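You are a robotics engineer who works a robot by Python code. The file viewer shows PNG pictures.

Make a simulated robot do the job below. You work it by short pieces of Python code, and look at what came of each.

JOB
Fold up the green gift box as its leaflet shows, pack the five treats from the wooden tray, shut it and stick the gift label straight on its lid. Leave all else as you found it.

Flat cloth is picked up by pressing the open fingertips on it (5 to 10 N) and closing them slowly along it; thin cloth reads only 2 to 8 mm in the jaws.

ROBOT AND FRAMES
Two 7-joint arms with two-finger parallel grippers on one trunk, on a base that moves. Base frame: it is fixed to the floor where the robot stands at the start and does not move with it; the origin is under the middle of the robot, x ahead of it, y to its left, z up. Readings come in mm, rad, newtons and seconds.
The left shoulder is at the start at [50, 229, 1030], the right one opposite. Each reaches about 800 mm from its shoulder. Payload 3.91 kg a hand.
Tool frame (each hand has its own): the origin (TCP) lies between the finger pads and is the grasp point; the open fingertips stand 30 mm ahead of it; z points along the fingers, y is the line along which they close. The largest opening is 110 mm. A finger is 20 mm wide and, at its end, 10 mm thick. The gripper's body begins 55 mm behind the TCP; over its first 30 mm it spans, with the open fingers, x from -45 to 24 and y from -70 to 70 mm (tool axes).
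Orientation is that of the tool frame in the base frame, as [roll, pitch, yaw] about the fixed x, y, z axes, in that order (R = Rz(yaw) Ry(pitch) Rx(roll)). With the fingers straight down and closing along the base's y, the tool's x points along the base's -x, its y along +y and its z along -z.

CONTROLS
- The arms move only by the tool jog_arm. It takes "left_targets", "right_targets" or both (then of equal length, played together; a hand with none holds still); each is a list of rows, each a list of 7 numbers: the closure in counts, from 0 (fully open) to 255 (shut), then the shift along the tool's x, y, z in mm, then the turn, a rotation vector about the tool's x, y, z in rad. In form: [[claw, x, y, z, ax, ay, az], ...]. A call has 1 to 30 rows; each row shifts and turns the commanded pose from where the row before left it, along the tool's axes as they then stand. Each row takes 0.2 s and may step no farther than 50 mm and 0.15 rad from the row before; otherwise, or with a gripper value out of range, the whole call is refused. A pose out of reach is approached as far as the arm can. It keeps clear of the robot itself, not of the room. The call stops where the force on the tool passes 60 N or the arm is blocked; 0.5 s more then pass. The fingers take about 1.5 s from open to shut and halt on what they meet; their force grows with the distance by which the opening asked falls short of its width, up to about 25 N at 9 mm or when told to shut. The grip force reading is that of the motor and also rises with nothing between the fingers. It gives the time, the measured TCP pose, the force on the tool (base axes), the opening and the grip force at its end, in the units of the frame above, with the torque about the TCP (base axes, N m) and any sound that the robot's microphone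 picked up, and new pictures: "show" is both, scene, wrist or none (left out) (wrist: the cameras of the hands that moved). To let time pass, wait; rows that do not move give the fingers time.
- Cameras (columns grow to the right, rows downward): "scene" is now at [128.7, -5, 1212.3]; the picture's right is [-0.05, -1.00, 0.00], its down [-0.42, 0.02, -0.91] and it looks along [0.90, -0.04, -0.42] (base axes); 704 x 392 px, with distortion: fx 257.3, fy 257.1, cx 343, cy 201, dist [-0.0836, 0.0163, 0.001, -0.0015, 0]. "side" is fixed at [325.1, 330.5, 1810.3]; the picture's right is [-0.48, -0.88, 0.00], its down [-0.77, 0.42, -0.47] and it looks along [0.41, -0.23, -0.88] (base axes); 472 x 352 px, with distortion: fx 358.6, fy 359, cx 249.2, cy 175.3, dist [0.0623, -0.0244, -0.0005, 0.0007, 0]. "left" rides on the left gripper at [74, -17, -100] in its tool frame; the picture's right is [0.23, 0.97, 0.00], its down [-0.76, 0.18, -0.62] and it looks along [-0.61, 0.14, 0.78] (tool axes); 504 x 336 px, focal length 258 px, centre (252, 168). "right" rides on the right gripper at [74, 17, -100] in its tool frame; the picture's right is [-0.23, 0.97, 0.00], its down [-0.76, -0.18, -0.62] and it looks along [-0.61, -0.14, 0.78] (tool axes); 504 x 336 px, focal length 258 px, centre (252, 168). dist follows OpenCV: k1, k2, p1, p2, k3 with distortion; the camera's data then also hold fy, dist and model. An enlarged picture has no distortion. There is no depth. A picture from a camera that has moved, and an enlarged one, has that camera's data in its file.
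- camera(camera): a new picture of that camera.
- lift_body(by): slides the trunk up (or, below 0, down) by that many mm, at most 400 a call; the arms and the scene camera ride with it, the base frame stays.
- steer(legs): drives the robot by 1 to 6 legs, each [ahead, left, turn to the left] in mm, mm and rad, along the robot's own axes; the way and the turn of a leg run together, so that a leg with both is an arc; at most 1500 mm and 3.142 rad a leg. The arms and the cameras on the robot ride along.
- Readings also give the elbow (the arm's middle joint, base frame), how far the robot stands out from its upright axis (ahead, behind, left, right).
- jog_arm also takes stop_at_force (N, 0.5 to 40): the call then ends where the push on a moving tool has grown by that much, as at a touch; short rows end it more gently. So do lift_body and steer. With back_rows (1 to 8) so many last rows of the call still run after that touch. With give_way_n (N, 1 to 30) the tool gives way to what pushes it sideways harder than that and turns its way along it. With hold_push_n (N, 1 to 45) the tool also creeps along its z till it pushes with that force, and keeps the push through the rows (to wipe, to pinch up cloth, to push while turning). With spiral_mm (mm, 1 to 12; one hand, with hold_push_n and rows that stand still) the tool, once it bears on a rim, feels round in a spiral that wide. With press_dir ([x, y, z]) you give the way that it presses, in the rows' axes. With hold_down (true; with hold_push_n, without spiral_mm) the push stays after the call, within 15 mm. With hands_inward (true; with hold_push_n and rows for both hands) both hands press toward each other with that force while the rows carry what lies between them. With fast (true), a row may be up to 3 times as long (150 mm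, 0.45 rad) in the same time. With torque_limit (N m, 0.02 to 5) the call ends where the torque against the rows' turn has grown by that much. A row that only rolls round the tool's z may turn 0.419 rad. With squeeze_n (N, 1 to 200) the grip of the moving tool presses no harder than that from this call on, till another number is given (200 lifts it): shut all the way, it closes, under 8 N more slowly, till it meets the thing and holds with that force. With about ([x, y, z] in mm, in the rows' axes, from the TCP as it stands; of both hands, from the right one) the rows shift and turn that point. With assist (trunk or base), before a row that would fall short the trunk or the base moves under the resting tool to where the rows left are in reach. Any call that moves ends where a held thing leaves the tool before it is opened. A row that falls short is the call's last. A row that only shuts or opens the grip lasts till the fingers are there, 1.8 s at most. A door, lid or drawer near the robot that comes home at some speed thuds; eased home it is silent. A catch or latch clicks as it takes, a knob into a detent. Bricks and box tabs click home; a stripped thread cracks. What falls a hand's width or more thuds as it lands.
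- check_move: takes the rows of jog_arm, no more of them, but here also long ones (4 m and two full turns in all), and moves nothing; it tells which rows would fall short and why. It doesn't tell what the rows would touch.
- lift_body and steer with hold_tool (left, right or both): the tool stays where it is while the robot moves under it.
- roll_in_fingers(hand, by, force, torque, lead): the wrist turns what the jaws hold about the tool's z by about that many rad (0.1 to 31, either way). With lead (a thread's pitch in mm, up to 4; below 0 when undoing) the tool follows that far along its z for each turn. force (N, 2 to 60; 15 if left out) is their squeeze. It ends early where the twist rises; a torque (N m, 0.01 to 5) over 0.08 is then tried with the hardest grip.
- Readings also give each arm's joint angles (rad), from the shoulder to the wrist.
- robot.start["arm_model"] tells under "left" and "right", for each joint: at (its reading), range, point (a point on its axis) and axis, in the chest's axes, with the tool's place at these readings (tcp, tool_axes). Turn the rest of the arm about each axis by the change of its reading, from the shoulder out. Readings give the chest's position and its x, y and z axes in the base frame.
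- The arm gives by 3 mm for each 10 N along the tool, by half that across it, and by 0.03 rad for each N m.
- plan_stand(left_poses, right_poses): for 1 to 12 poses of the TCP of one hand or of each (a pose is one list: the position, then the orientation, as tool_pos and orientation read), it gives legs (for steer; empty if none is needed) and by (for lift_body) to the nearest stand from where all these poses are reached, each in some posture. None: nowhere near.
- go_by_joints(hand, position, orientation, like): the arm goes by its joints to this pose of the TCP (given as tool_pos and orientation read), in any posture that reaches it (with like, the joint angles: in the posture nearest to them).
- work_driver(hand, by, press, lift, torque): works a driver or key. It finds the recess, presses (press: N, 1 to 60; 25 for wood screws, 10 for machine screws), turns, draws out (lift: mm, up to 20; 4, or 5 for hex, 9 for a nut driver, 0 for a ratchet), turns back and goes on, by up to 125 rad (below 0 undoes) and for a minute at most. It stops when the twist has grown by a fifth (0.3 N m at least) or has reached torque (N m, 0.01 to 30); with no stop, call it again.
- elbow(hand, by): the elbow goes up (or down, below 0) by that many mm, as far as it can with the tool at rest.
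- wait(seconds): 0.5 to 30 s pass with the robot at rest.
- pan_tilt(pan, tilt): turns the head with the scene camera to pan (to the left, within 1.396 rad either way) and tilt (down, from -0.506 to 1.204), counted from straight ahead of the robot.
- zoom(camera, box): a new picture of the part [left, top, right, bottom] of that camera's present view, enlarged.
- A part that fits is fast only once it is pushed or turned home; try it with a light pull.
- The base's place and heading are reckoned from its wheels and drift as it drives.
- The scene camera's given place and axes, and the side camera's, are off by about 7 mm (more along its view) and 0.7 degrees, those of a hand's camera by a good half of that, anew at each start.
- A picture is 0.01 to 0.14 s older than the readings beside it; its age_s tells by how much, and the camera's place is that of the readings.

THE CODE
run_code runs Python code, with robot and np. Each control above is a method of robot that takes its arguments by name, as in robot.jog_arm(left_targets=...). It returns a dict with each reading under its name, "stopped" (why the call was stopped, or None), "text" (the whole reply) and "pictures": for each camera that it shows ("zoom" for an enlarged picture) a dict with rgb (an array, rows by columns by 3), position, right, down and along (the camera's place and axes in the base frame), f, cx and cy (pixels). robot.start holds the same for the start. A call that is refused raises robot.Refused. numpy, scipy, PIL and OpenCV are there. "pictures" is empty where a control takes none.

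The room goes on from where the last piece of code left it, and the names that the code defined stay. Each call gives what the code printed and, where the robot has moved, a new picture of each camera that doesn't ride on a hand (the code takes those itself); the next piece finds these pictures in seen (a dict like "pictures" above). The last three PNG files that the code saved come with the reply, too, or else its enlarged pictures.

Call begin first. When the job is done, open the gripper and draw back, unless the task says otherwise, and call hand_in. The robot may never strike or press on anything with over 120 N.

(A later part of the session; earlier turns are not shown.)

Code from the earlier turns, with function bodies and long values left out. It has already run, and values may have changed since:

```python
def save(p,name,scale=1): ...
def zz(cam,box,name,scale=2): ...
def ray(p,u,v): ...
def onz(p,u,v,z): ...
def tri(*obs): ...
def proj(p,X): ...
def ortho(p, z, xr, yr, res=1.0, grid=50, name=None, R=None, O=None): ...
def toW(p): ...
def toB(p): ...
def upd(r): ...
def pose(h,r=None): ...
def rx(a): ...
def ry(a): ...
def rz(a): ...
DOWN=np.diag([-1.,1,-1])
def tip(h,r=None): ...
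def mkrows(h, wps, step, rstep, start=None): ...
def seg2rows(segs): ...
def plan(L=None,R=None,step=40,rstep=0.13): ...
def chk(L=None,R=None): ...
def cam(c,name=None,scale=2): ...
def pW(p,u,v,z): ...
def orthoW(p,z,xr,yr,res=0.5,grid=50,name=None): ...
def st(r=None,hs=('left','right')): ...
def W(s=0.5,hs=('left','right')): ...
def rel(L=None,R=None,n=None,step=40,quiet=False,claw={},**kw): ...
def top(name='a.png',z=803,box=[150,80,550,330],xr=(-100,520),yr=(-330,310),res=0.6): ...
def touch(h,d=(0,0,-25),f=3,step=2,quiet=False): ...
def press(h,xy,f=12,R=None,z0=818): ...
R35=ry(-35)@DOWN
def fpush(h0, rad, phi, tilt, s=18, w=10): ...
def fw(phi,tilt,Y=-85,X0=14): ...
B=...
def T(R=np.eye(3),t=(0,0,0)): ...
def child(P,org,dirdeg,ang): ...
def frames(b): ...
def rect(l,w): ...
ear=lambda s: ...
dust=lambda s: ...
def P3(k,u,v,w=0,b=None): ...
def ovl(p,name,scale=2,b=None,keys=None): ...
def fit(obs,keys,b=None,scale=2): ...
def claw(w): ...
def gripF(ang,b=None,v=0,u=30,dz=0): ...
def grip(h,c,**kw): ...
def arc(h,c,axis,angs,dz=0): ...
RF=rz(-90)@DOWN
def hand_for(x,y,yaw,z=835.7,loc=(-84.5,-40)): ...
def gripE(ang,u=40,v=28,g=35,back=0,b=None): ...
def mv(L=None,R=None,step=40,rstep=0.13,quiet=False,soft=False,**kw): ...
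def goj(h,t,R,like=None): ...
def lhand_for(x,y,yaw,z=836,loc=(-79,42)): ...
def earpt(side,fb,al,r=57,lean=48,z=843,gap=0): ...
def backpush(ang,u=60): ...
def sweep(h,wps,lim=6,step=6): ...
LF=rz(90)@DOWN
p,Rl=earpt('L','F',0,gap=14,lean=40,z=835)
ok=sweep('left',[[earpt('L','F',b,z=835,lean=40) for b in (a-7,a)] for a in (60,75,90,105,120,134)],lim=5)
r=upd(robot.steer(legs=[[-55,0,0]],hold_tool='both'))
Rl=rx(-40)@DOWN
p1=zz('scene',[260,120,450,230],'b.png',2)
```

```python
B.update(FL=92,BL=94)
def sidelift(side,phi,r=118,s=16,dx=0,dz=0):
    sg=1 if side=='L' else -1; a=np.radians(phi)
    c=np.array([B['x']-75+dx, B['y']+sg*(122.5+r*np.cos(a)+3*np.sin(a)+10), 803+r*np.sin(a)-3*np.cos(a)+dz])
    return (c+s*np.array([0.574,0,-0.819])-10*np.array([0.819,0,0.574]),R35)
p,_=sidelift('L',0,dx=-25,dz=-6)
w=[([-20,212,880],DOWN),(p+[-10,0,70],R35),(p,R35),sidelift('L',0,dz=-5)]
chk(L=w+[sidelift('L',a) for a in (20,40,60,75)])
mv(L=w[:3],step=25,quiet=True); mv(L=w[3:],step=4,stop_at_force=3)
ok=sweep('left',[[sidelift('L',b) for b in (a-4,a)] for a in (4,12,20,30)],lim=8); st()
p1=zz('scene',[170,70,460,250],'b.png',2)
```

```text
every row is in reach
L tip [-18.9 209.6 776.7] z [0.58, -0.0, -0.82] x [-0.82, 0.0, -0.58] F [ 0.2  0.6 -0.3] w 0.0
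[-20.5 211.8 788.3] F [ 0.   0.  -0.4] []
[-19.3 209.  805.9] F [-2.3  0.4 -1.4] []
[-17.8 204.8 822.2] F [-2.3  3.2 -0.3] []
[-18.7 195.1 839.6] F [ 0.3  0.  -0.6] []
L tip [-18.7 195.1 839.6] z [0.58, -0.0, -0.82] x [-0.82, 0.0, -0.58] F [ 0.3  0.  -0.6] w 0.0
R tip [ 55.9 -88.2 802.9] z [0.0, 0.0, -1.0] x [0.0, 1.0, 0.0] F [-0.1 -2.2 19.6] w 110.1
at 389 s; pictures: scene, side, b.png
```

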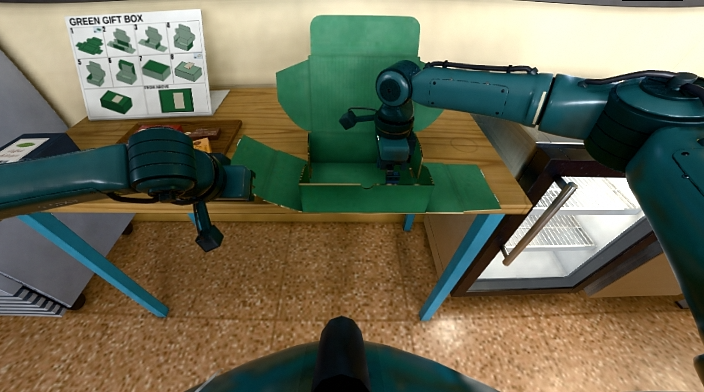

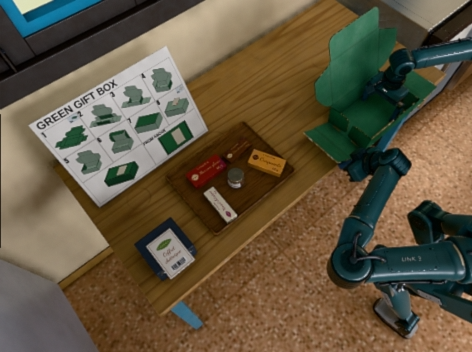

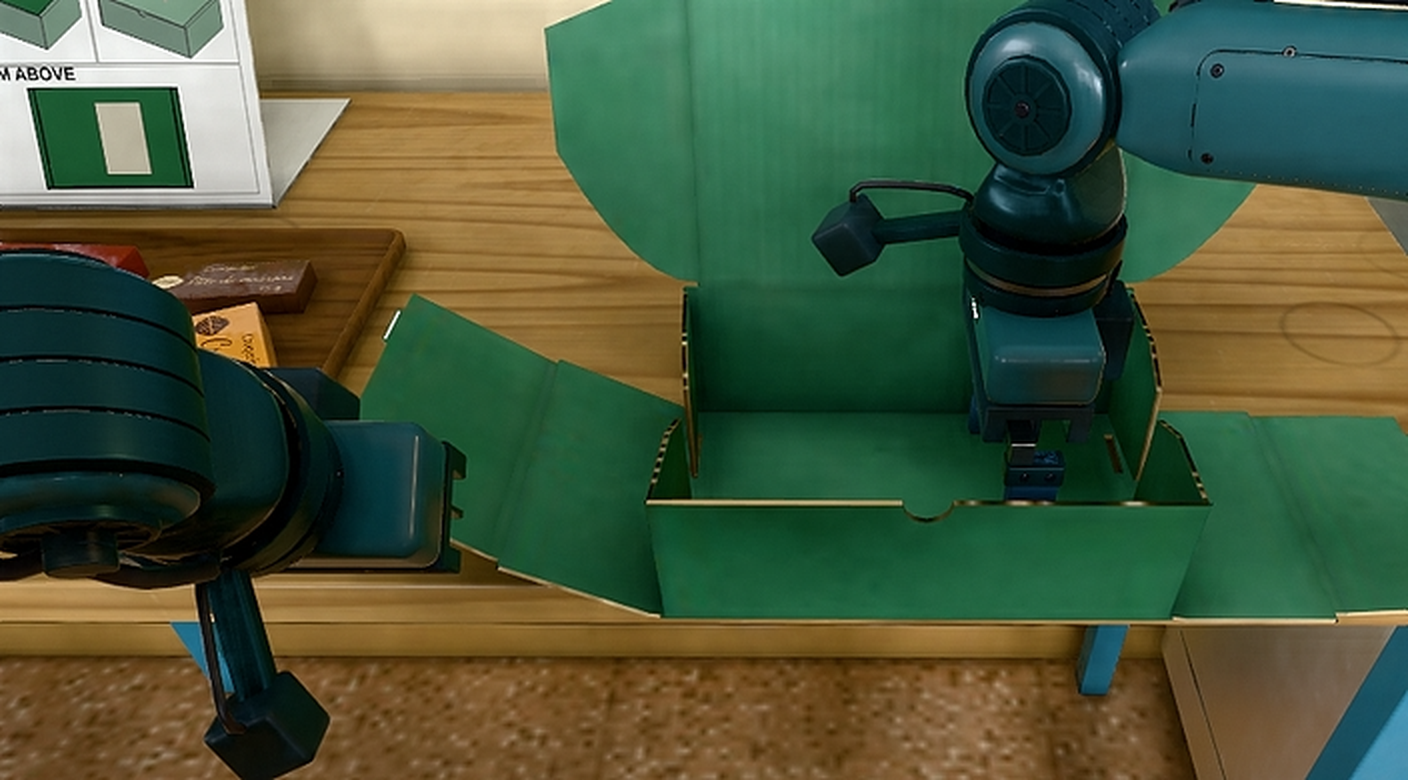

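```python
ok=sweep('left',[[sidelift('L',b,s=20,dx=1.5) for b in (a-6,a)] for a in (40,52,64,76,87)],lim=8); st()
p1=zz('scene',[200,70,460,250],'a.png',2)
mv(L=[sidelift('L',b,s=20,dx=1.5) for b in (70,55,45)]+[(sidelift('L',45,s=20,dx=-30)[0]+[0,15,0],),([-60,250,930],DOWN)],step=15)
p2=zz('scene',[200,70,460,250],'b.png',2); B['oL']=55; ovl(p2,'b.png',keys=['oL','sL','iL','base'])
```

```text
[-16.5 185.4 855.4] F [-3.4  2.3 -0.6] []
[-15.1 167.2 874. ] F [-3.6  2.6  1.5] []
[-13.9 146.9 882.7] F [-0.8  1.1  0.6] []
[-15.9 122.8 894. ] F [-0.1  0.6 -0.6] []
[-15.1 103.8 900.5] F [-1.5  0.6 -0.7] []
L tip [-15.1 103.8 900.5] z [0.57, 0.0, -0.82] x [-0.82, -0.01, -0.57] F [-1.5  0.6 -0.7] w 0.0
R tip [ 56.5 -89.7 802.9] z [-0.0, 0.0, -1.0] x [0.01, 1.0, 0.0] F [ 2.2 -1.3 19.1] w 110.1
L tip [-60.2 248.4 929.1] z [-0.0, -0.0, -1.0] x [-1.0, 0.01, 0.0] F [-0.2 -0.8 -0.5] w 0.0
at 401 s; pictures: scene, side, a.png, b.png
```

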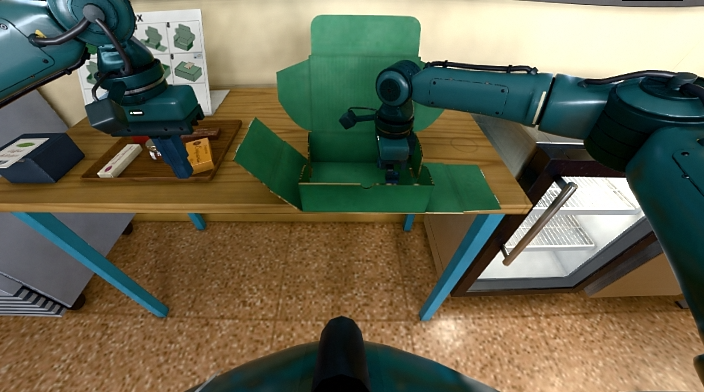

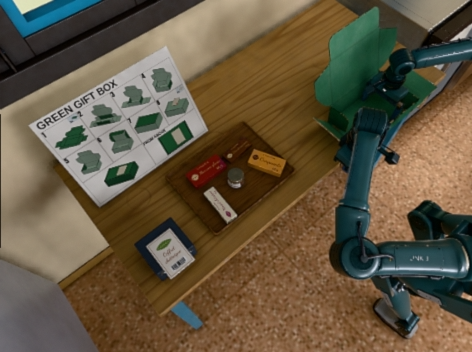

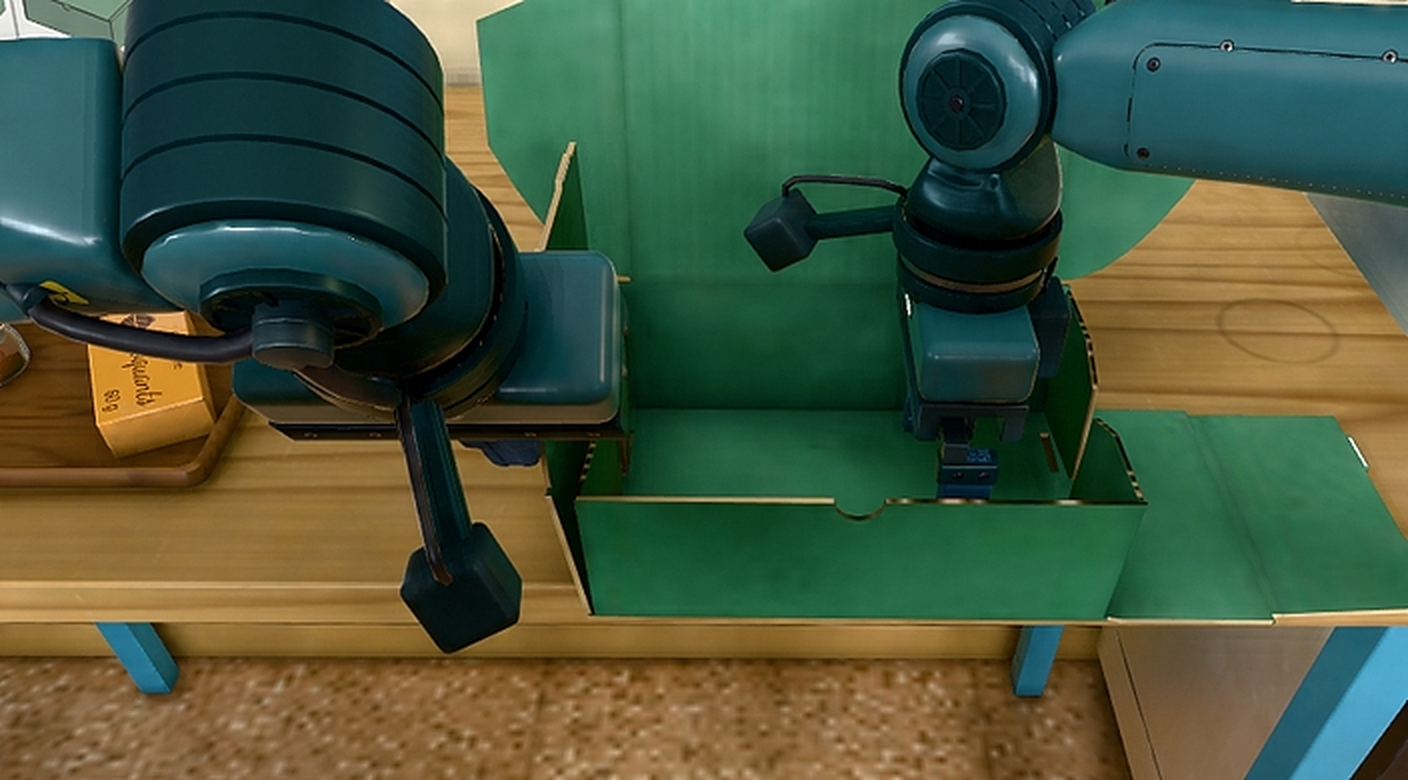

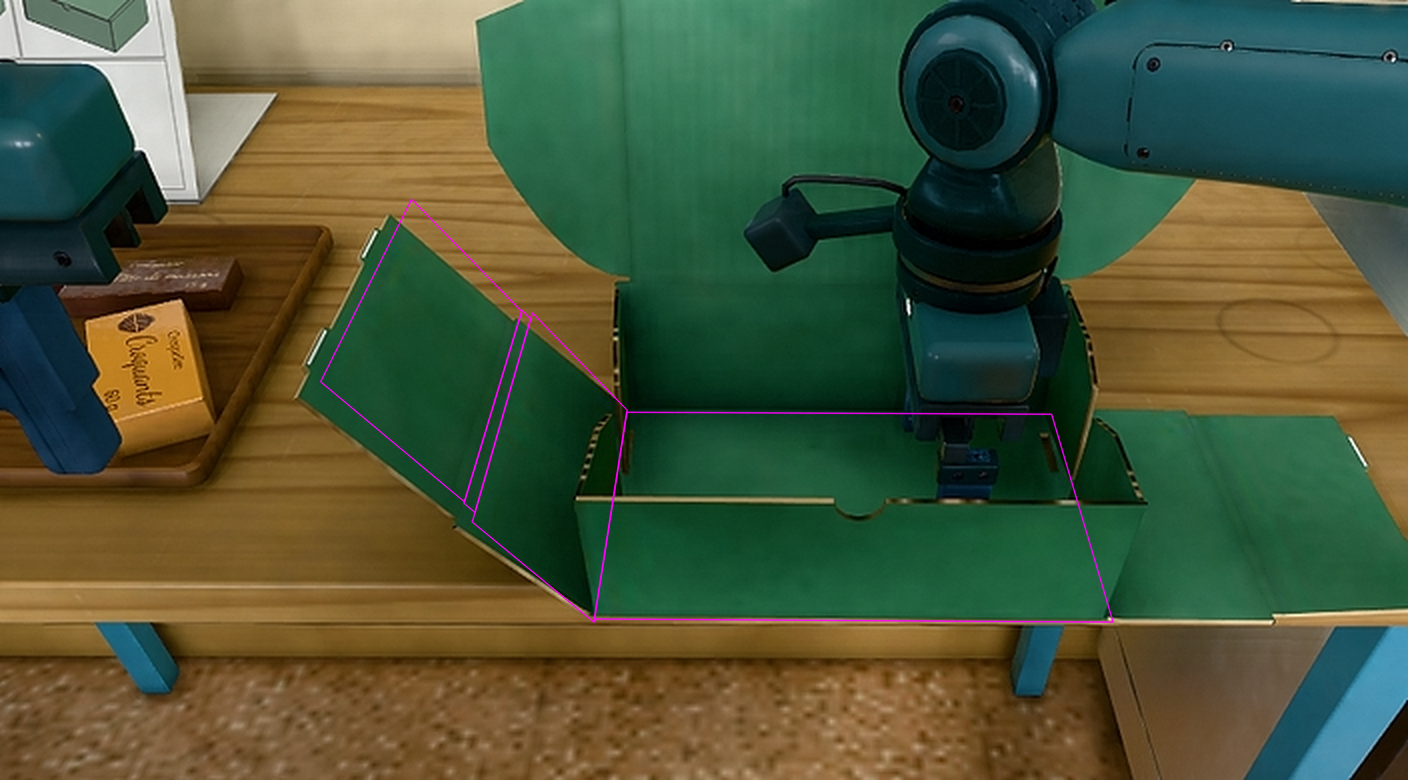

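```python
B['oL']=49
rel(R=[0,0,110],quiet=True)
mv(R=[([30,-230,920],rz(-45)@DOWN,255),([-20,-290,890],DOWN)],L=[([-20,230,970],rz(45)@DOWN),([55,120,960],LF,0)])
mv(L=[([55,8,950],LF),([55,8,830],LF)],step=25,quiet=True)
press('left',(55,8),20,LF)
p,_=sidelift('R',0,dx=-25,dz=-6)
w=[(p+[-10,0,70],R35),(p,R35),sidelift('R',0,dz=-5)]
chk(R=w+[sidelift('R',a) for a in (20,40,60,75,87)])
p2=zz('scene',[200,70,560,250],'b.png',2); ovl(p2,'b.png',keys=['oR','sR','iR','base'])
```

```text
L tip [ 55.4 119.7 960.8] z [0.0, 0.0, -1.0] x [0.0, -1.0, -0.0] F [-0.4 -0.6  1.2] w 109.9
R tip [ -20.7 -290.6  888. ] z [0.0, 0.01, -1.0] x [-1.0, 0.0, -0.0] F [ 0.   0.2 -0.3] w 0.1
L tip [ 55.2   8.3 803.2] z [0.0, -0.0, -1.0] x [-0.0, -1.0, 0.0] F [-1.2  0.2 -0.5] w 109.9
  >> ['stopped in row 10 (left hand): the force on the tool changed by as much as was asked; the commanded pose now l']
L tip [ 55.2   8.3 803.1] z [0.0, -0.0, -1.0] x [-0.0, -1.0, 0.0] F [-0.2  1.  17.7] w 109.9
every row is in reach
at 415 s; pictures: scene, side, b.png
```

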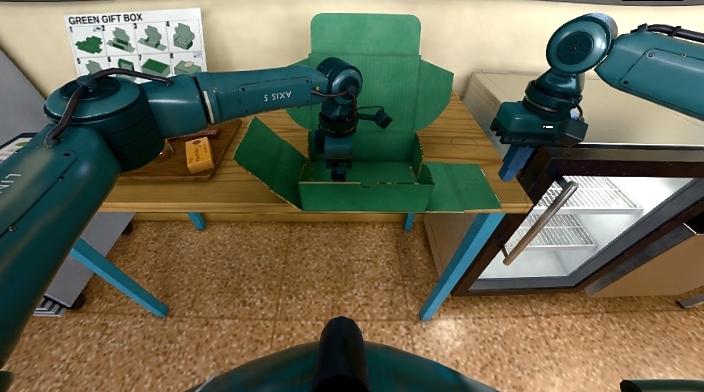

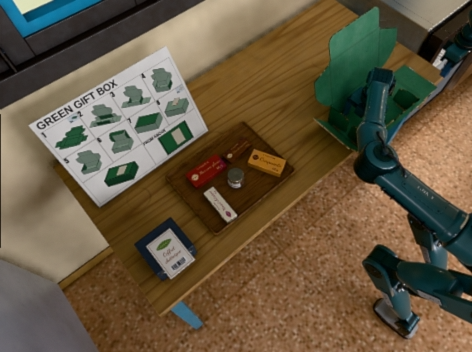

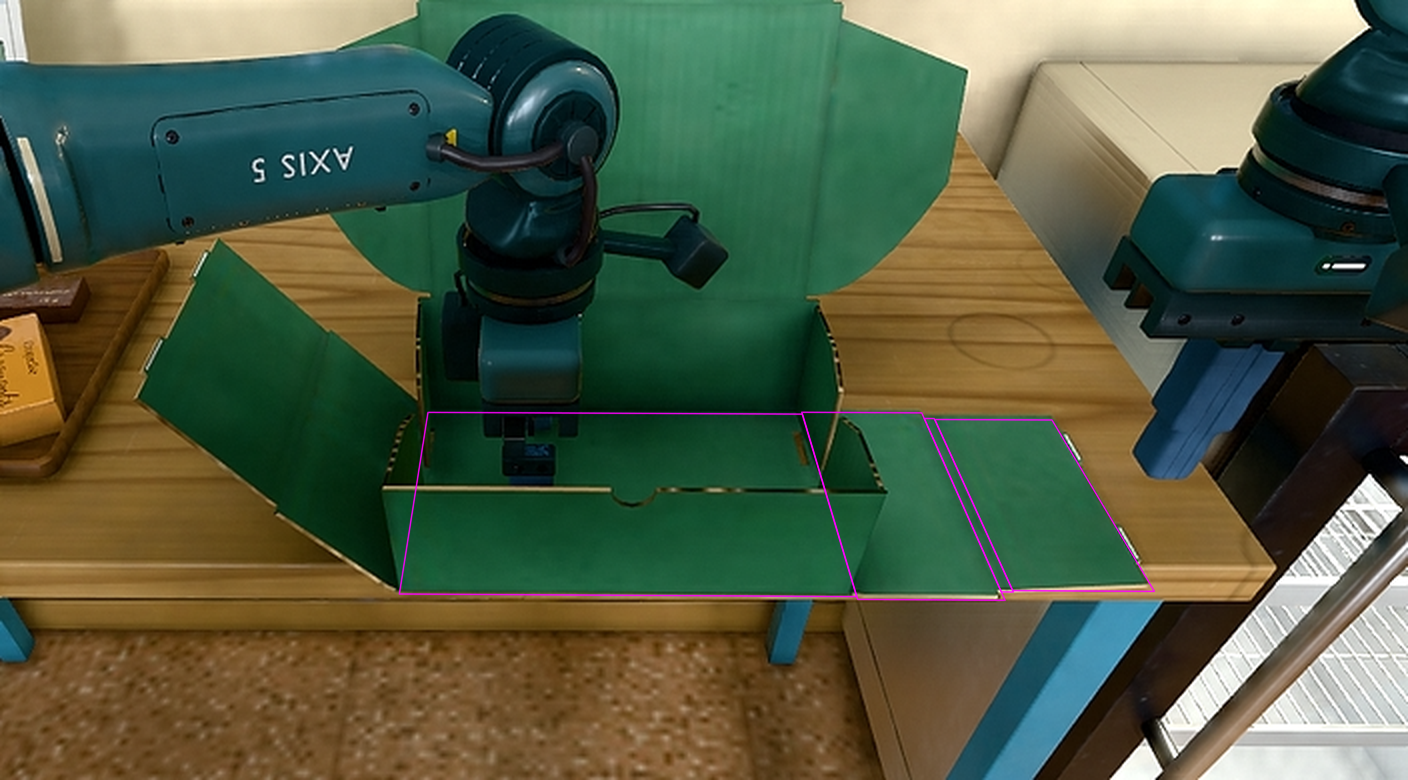

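```python
B.update(x=56)
mv(R=w[:2],step=25,quiet=True); mv(R=[sidelift('R',0,dz=-5,dx=3)],step=4,stop_at_force=3)
ok=sweep('right',[[sidelift('R',b,dx=3) for b in (a-4,a)] for a in (4,12,20,30)],lim=8); st()
p1=zz('scene',[280,70,560,250],'a.png',2)
```

```text
R tip [ -14.8 -290.   776.4] z [0.57, -0.0, -0.82] x [-0.82, 0.0, -0.57] F [-2.9 -1.  -0.3] w 0.1
[ -16.  -290.4  788.7] F [-1.1 -0.8 -0.4] []
[ -14.6 -289.   804.2] F [-1.7  1.  -1.7] []
[ -14.8 -283.1  822.9] F [-1.3 -0.2 -1.1] []
[ -15.  -275.8  840. ] F [ 0.7 -0.4 -0.9] []
L tip [ 55.6   8.1 803.1] z [-0.0, -0.01, -1.0] x [0.0, -1.0, 0.0] F [-0.3  1.4 17.6] w 109.9
R tip [ -15.  -275.8  840. ] z [0.58, -0.0, -0.81] x [-0.81, 0.0, -0.58] F [ 0.7 -0.4 -0.9] w 0.1
at 424 s; pictures: scene, side, a.png
```

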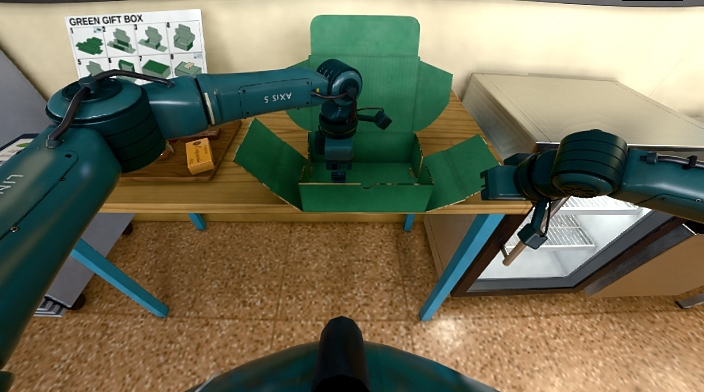

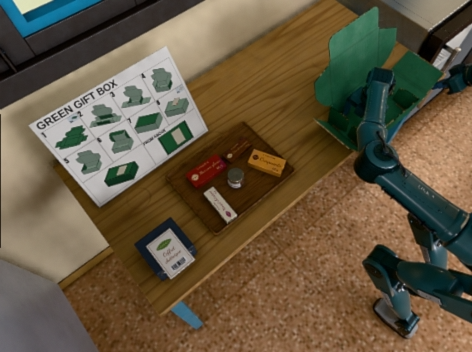

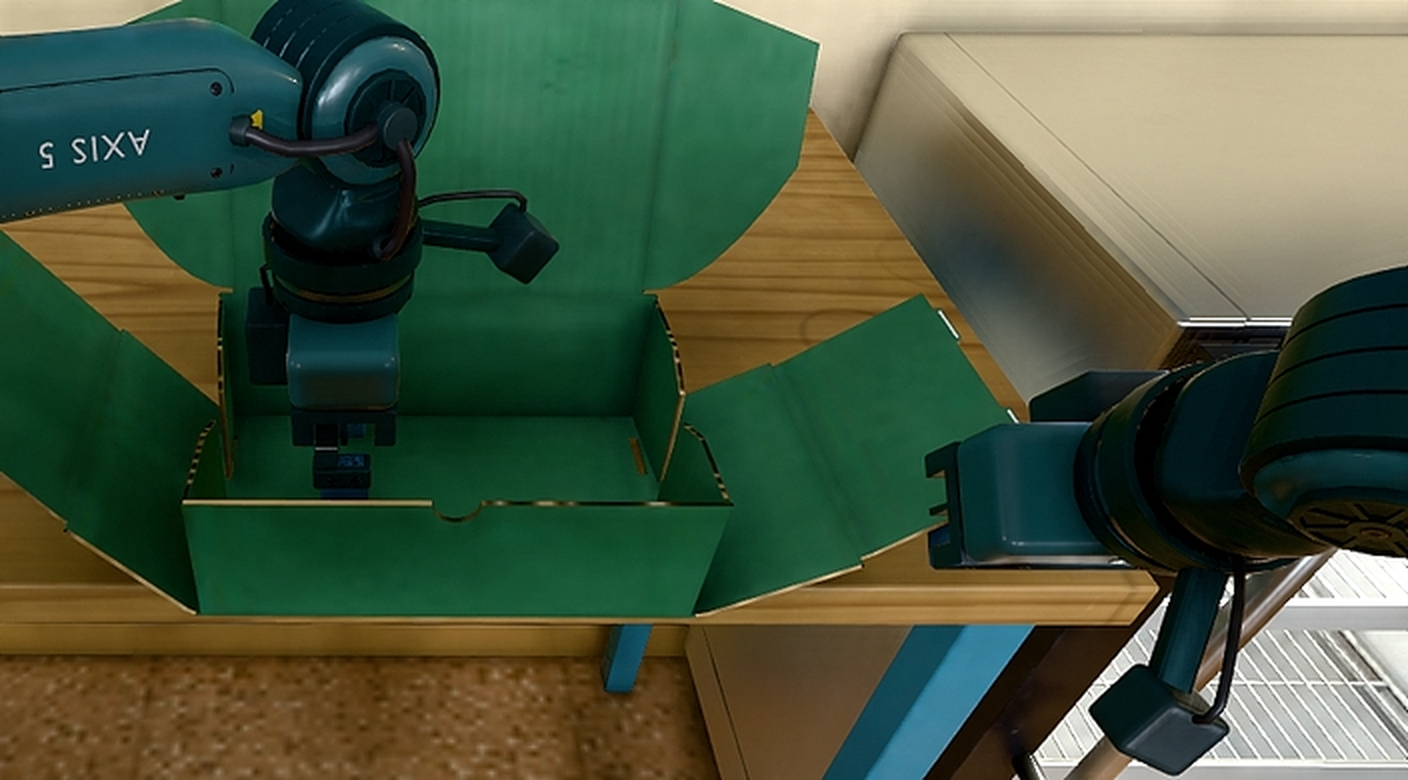

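```python
ok=sweep('right',[[sidelift('R',b,s=20,dx=4) for b in (a-6,a)] for a in (40,52,64,76,88)],lim=8); st()
mv(R=[sidelift('R',b,s=20,dx=3) for b in (70,55,45)]+[(sidelift('R',45,s=20,dx=-30)[0]+[0,-15,0],),([-60,-330,930],DOWN)],step=15)
rel(L=[0,0,20],quiet=True); grip('left',255)
mv(L=[([55,15,840],LF),([55,15,840],DOWN)],quiet=True)
press('left',(57,15),18,DOWN)
mv(R=[([55,-345,930],DOWN,claw(52))])
B['oR']=50
p2=zz('scene',[200,70,560,250],'b.png',2); ovl(p2,'b.png',keys=['oR','sR','iR','base','Bk','F'])
pl=cam('left'); ovl(pl,'a.png',keys=['base','Bk','F'])
```

```text
[ -12.2 -266.1  853.4] F [-3.8 -1.7 -0.6] []
[ -11.8 -247.4  873.2] F [-2.8 -0.  -2.5] []
[ -11.3 -226.4  885.1] F [-2.1 -0.6 -1.2] []
[ -10.9 -204.5  896.2] F [ 0.1 -0.7 -0.6] []
[ -10.9 -181.1  896.9] F [ 0.1 -0.9 -0.3] []
L tip [ 55.7   9.4 802.1] z [0.0, -0.0, -1.0] x [0.01, -1.0, 0.0] F [ 2.   0.5 17.5] w 109.9
R tip [ -10.9 -181.1  896.9] z [0.58, 0.0, -0.81] x [-0.81, 0.0, -0.58] F [ 0.1 -0.9 -0.3] w 0.1
R tip [ -60.  -327.3  931.5] z [-0.01, -0.0, -1.0] x [-1.0, -0.01, 0.01] F [ 1.  -0.   0.1] w 0.1
L tip [ 57.5  14.2 801.9] z [0.0, 0.0, -1.0] x [-1.0, 0.0, -0.0] F [0.5 0.5 0.4] w 0.0
  >> ['stopped in row 10 (left hand): the force on the tool changed by as much as was asked; the commanded pose now l']
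L tip [ 57.5  14.2 801.8] z [0.0, 0.0, -1.0] x [-1.0, -0.0, -0.0] F [-2.   2.2 15.6] w 0.0
R tip [  54.5 -344.7  928.3] z [-0.0, 0.0, -1.0] x [-1.0, -0.0, 0.0] F [0.5 0.1 0.7] w 51.9
at 448 s; pictures: scene, side, b.png, a.png
```

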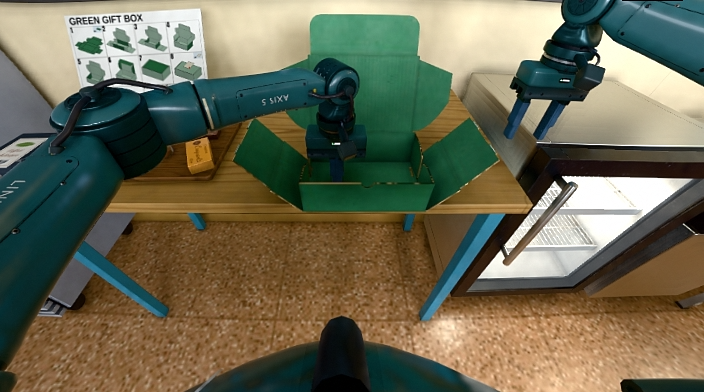

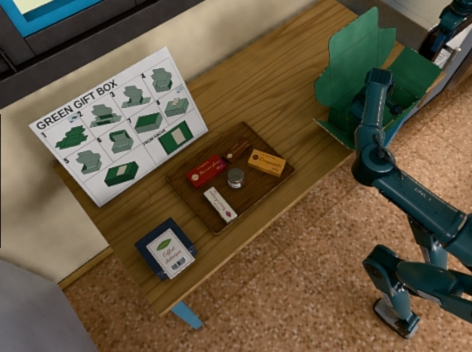

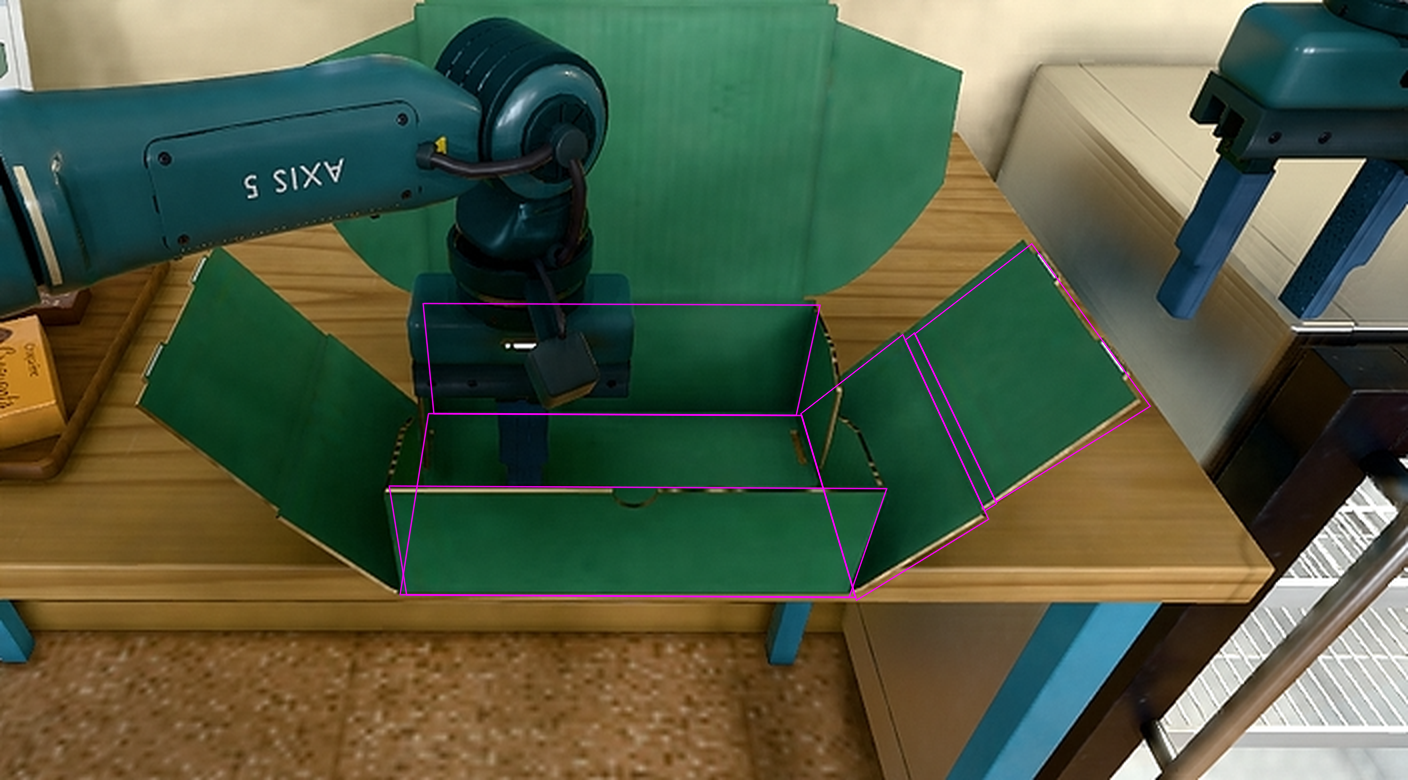

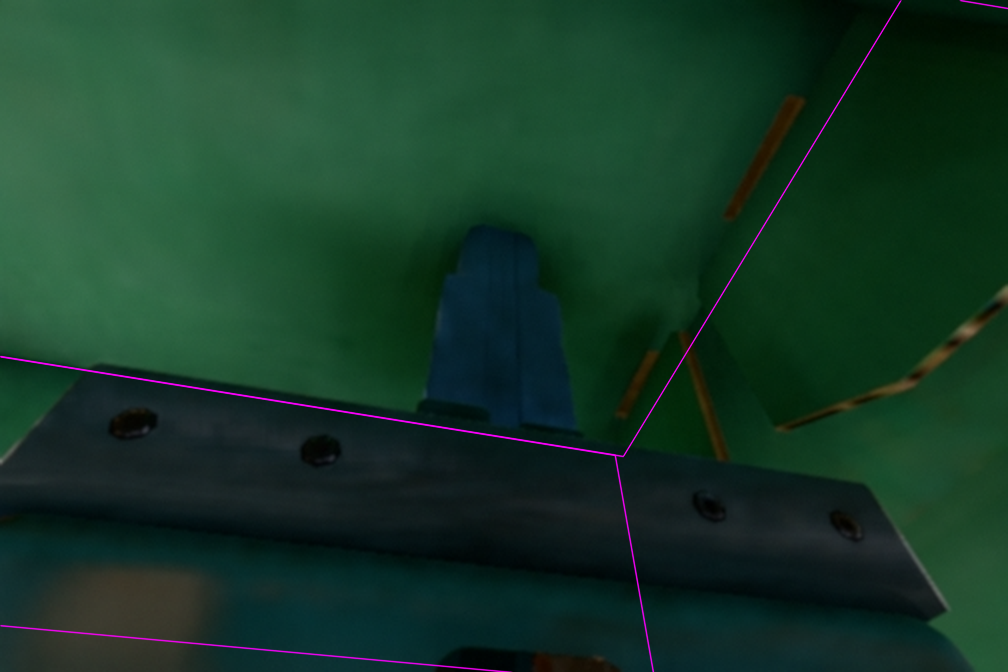

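```python
B.update(x=57,y=-39)
def roll(side,qp,z,w):
    sg=1 if side=='L' else -1; Q=rz(B['yaw'])
    return (Q@np.array([0,sg*(122.5-(qp-w/2)),0])+[B['x'],B['y'],z],Q@DOWN,claw(w))
def over(side,psi,r=52,w=54):
    a=np.radians(psi); return roll(side,3+r*np.sin(a)-3*np.cos(a)-8,883+r*np.cos(a)+3*np.sin(a),w)
mv(R=[roll('R',-140,900,54)],step=15,quiet=True)
ok=sweep('right',[roll('R',-100,908,54),roll('R',-50,925,54),roll('R',-20,934,54),over('R',0),[over('R',10),over('R',20)],[over('R',30),over('R',40)]],lim=9); st()
p1=zz('scene',[300,60,520,230],'a.png',2)
if ok: ok=sweep('right',[[over('R',50),over('R',60)],[over('R',70),over('R',80)]],lim=9); st()
p1=zz('scene',[300,60,520,230],'b.png',2)
pr=cam('right','c.png')
```

```text
[  54.3 -287.9  909.3] F [ 0.2 -1.7  1.9] []
[  56.1 -238.4  925.6] F [-2.  -0.9  3.4] []
[  56.2 -209.6  933.9] F [-0.1 -0.2  1.2] []
[  56.6 -196.2  933.3] F [ 0.2 -1.2 -0.9] []
[  57.9 -179.3  933.5] F [ 0.4 -2.1 -0.9] []
[  56.4 -161.6  925.9] F [-1.  -2.4  0.3] []
L tip [ 57.5  14.1 801.8] z [0.0, 0.0, -1.0] x [-1.0, -0.0, -0.0] F [-1.4  1.4 16.7] w 0.0
R tip [  56.4 -161.6  925.9] z [-0.0, 0.0, -1.0] x [-1.0, 0.01, 0.0] F [-1.  -2.4  0.3] w 53.5
[  56.5 -151.   911.7] F [ 1.4 -1.3  0.9] []
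[  54.3 -141.4  894.9] F [ 0.2 -2.3  1.3] []
L tip [ 57.5  14.1 801.8] z [0.0, 0.0, -1.0] x [-1.0, -0.0, -0.0] F [-1.9  1.7 16.1] w 0.0
R tip [  54.3 -141.4  894.9] z [0.0, 0.0, -1.0] x [-1.0, 0.01, -0.0] F [ 0.2 -2.3  1.3] w 53.2
at 461 s; pictures: scene, side, a.png, b.png, c.png
```

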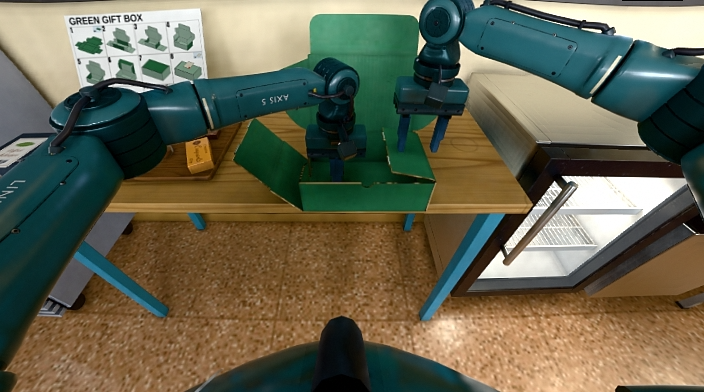

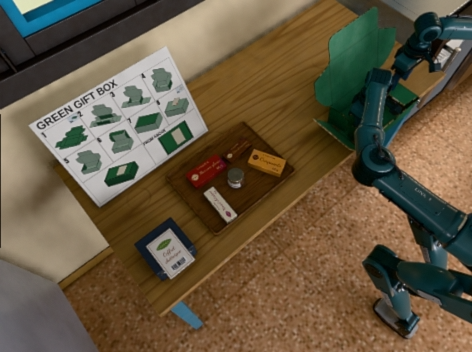

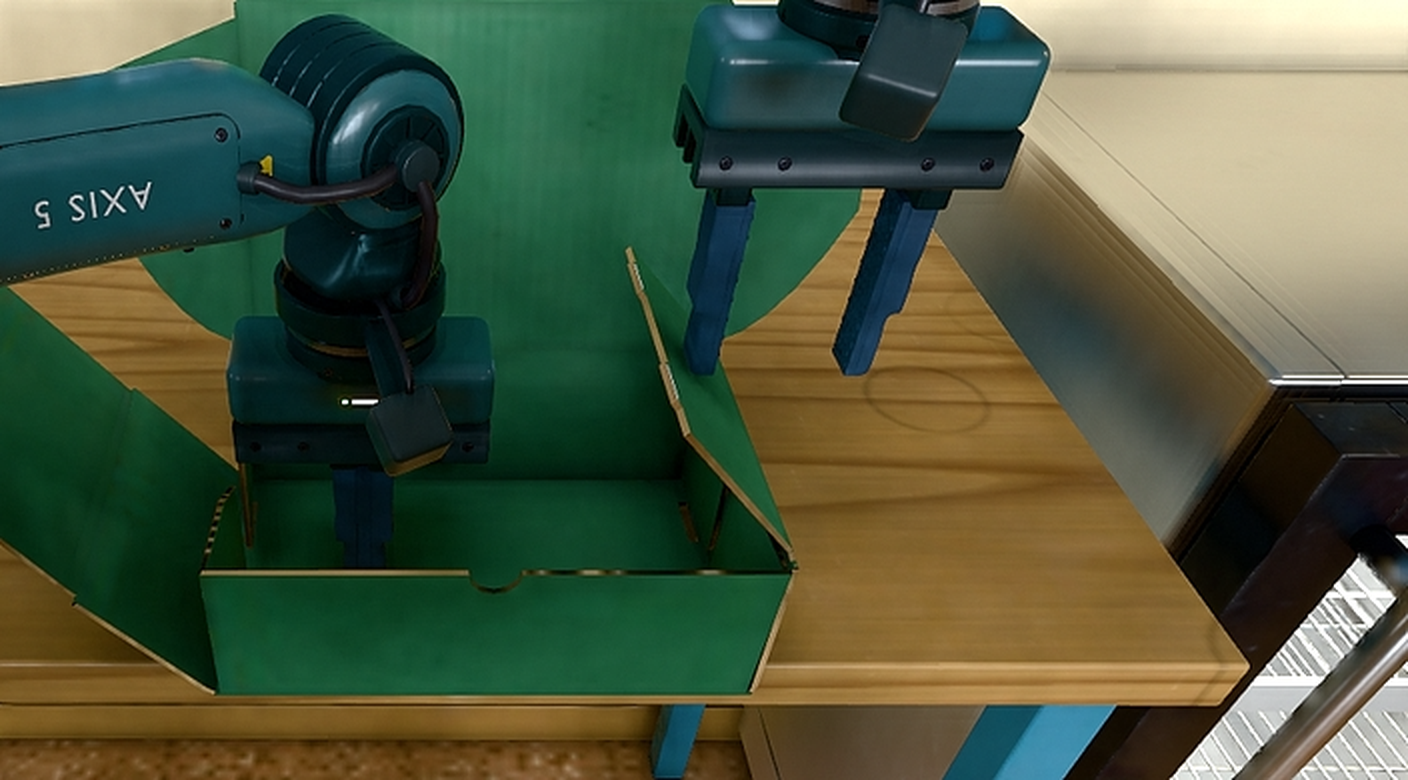

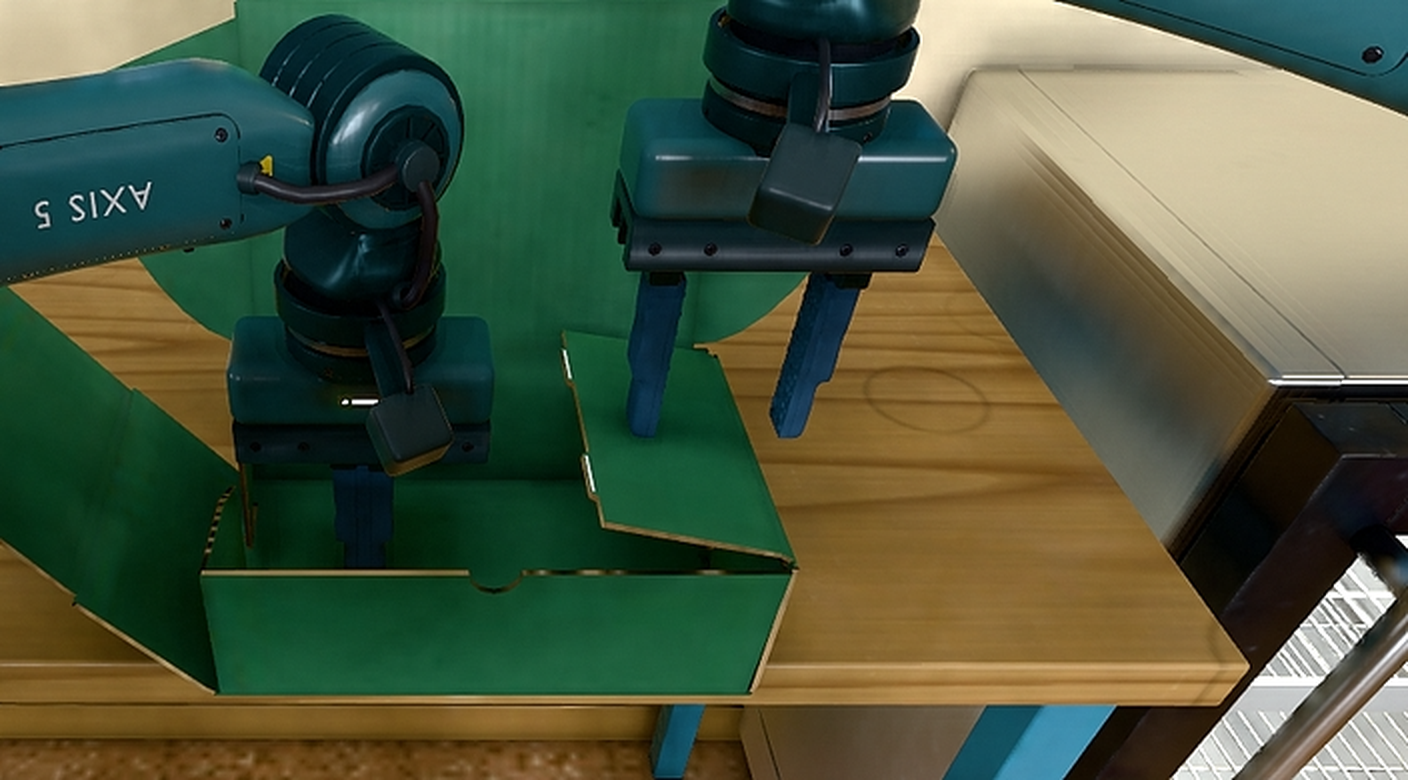

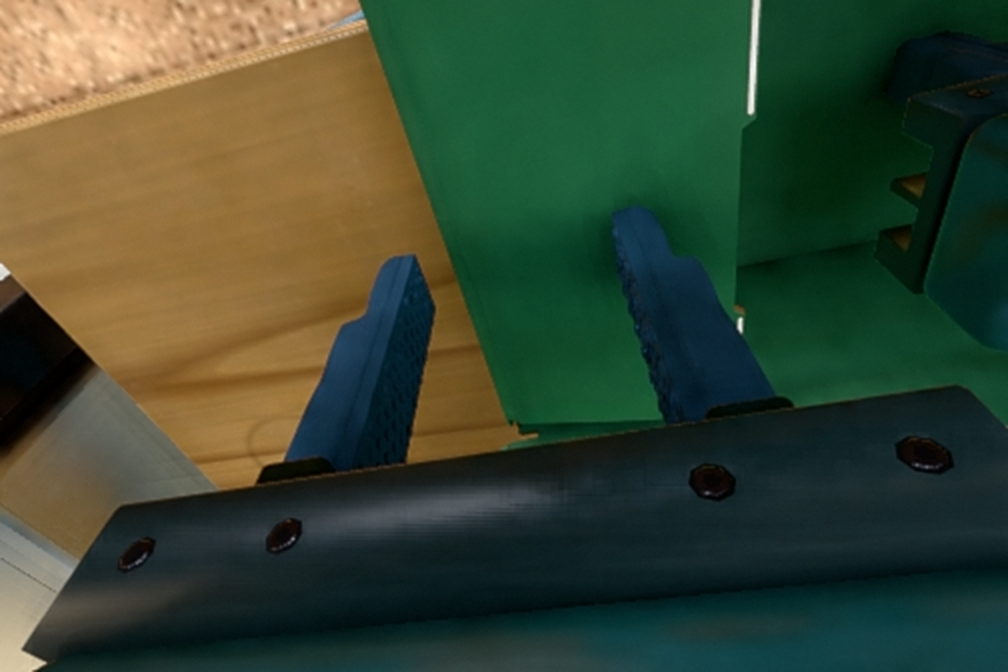

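```python
ok=sweep('right',[roll('R',47.5,886,54),roll('R',48,878,54),roll('R',48,868,54),roll('R',48,856,54),roll('R',48,845,54)],lim=10,step=4); st()
p1=zz('scene',[300,60,520,230],'b.png',2)
pr=cam('right','c.png')
```

```text
[  56.1 -141.1  884.6] F [-1.3  1.2  2.2] []
[  56.8 -140.4  878.4] F [-1.1  0.9  3.5] []
[  58.  -141.6  868.8] F [ 0.1 -0.6  2.2] []
[  54.7 -139.2  857. ] F [ 0.4 -0.3  3. ] []
[  57.1 -140.7  843.9] F [-0.9  0.8  2.7] []
L tip [ 57.6  14.1 801.8] z [0.0, -0.0, -1.0] x [-1.0, -0.0, -0.0] F [-1.1  2.1 15.1] w 0.0
R tip [  57.1 -140.7  843.9] z [-0.0, 0.0, -1.0] x [-1.0, -0.0, 0.0] F [-0.9  0.8  2.7] w 54.2
at 466 s; pictures: scene, side, b.png, c.png
```

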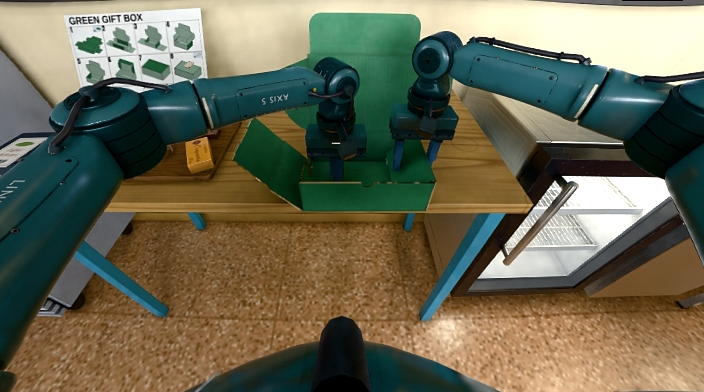

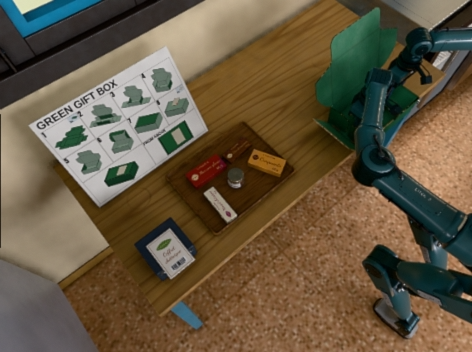

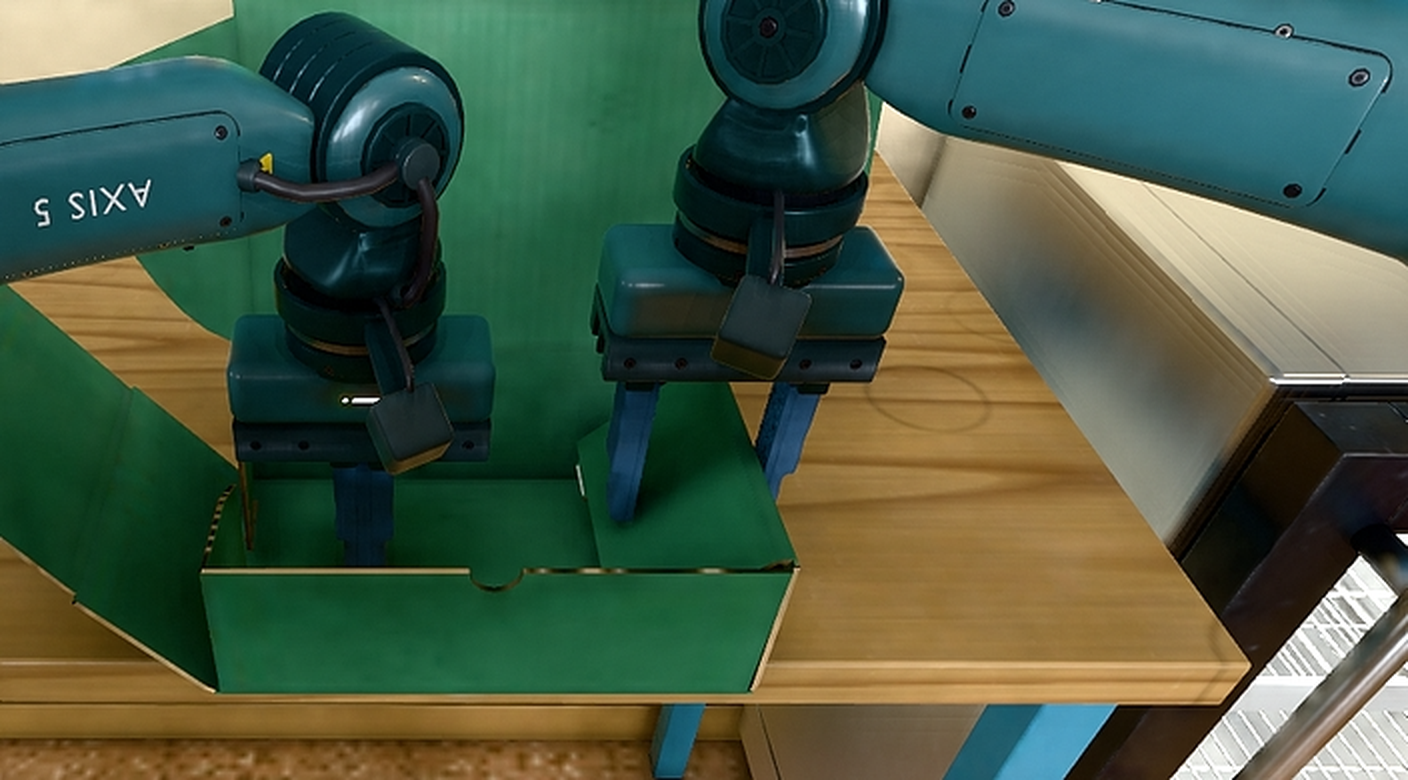

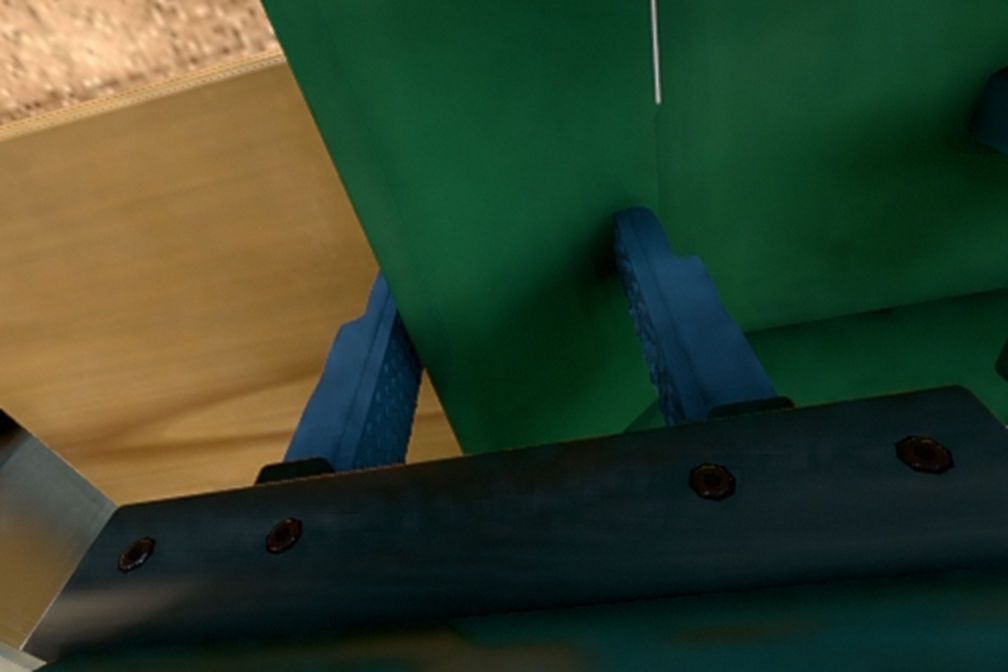

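```python
def close_side(h,side,steps):
    for qp,z,w in steps:
        r=mv(**{h[0].upper():[roll(side,qp,z,w)]},step=3,quiet=True); st(r,[h]); print('   grip',r[h+'_grasp_force'])
        if np.linalg.norm(r[h+'_contact_force'])>14: return False
    return True
ok=close_side('right','R',[(42,836,46),(35,829,39),(28,824,32),(22,821,26),(17,819,21)])
pr=cam('right','a.png')
p1=zz('scene',[330,110,480,220],'b.png',2)
```

```text
R tip [  56.7 -142.5  837. ] z [0.0, -0.0, -1.0] x [-1.0, 0.01, -0.0] F [-1.  -0.6  3.3] w 46.3
   grip 0.8
R tip [  57.1 -146.   827.8] z [0.0, -0.0, -1.0] x [-1.0, 0.01, -0.0] F [-0.3  0.6  0. ] w 39.1
  >> ['stopped in row 3 (right hand): the held thing left the tool; the commanded pose is now the measured one']
['stopped in row 3 (right hand): the held thing left the tool; the commanded pose is now the measured one']
Traceback (most recent call last):
  File "code60", line 6, in <module>
    ok=close_side('right','R',[(42,836,46),(35,829,39),(28,824,32),(22,821,26),(17,819,21)])
  File "code60", line 3, in close_side
    r=mv(**{h[0].upper():[roll(side,qp,z,w)]},step=3,quiet=True); st(r,[h]); print('   grip',r[h+'_grasp_force'])
  File "code35", line 9, in mv
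    st(r,list(rows)); print([l for l in r['text'].split('\n') if 'out of reach' in l or 'stopped' in l]); raise RuntimeError('move fell short')
                                                                                                          ^^^^^^^^^^^^^^^^^^^^^^^^^^^^^^^^^^^^^
RuntimeError: move fell short
at 469 s; pictures: scene, side
```

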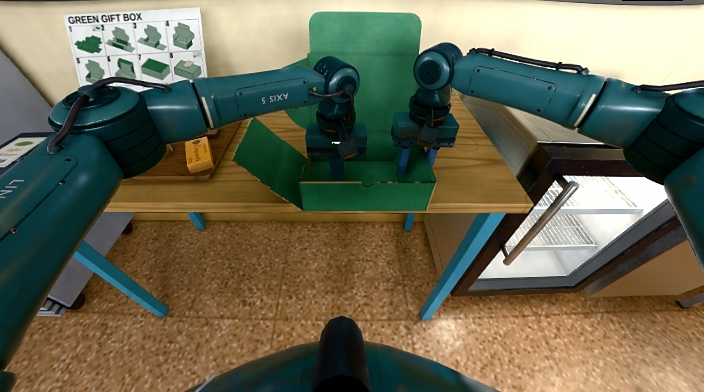

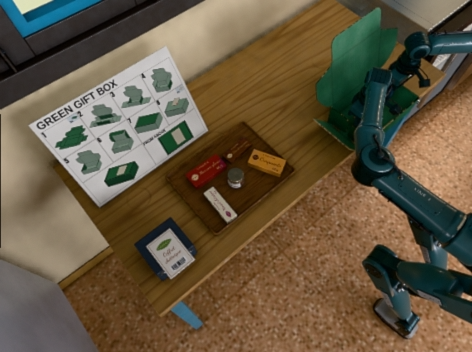

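```python
pr=cam('right','a.png')
p1=zz('scene',[330,110,480,220],'b.png',2)
```

```text
at 469 s; pictures: a.png, b.png
```

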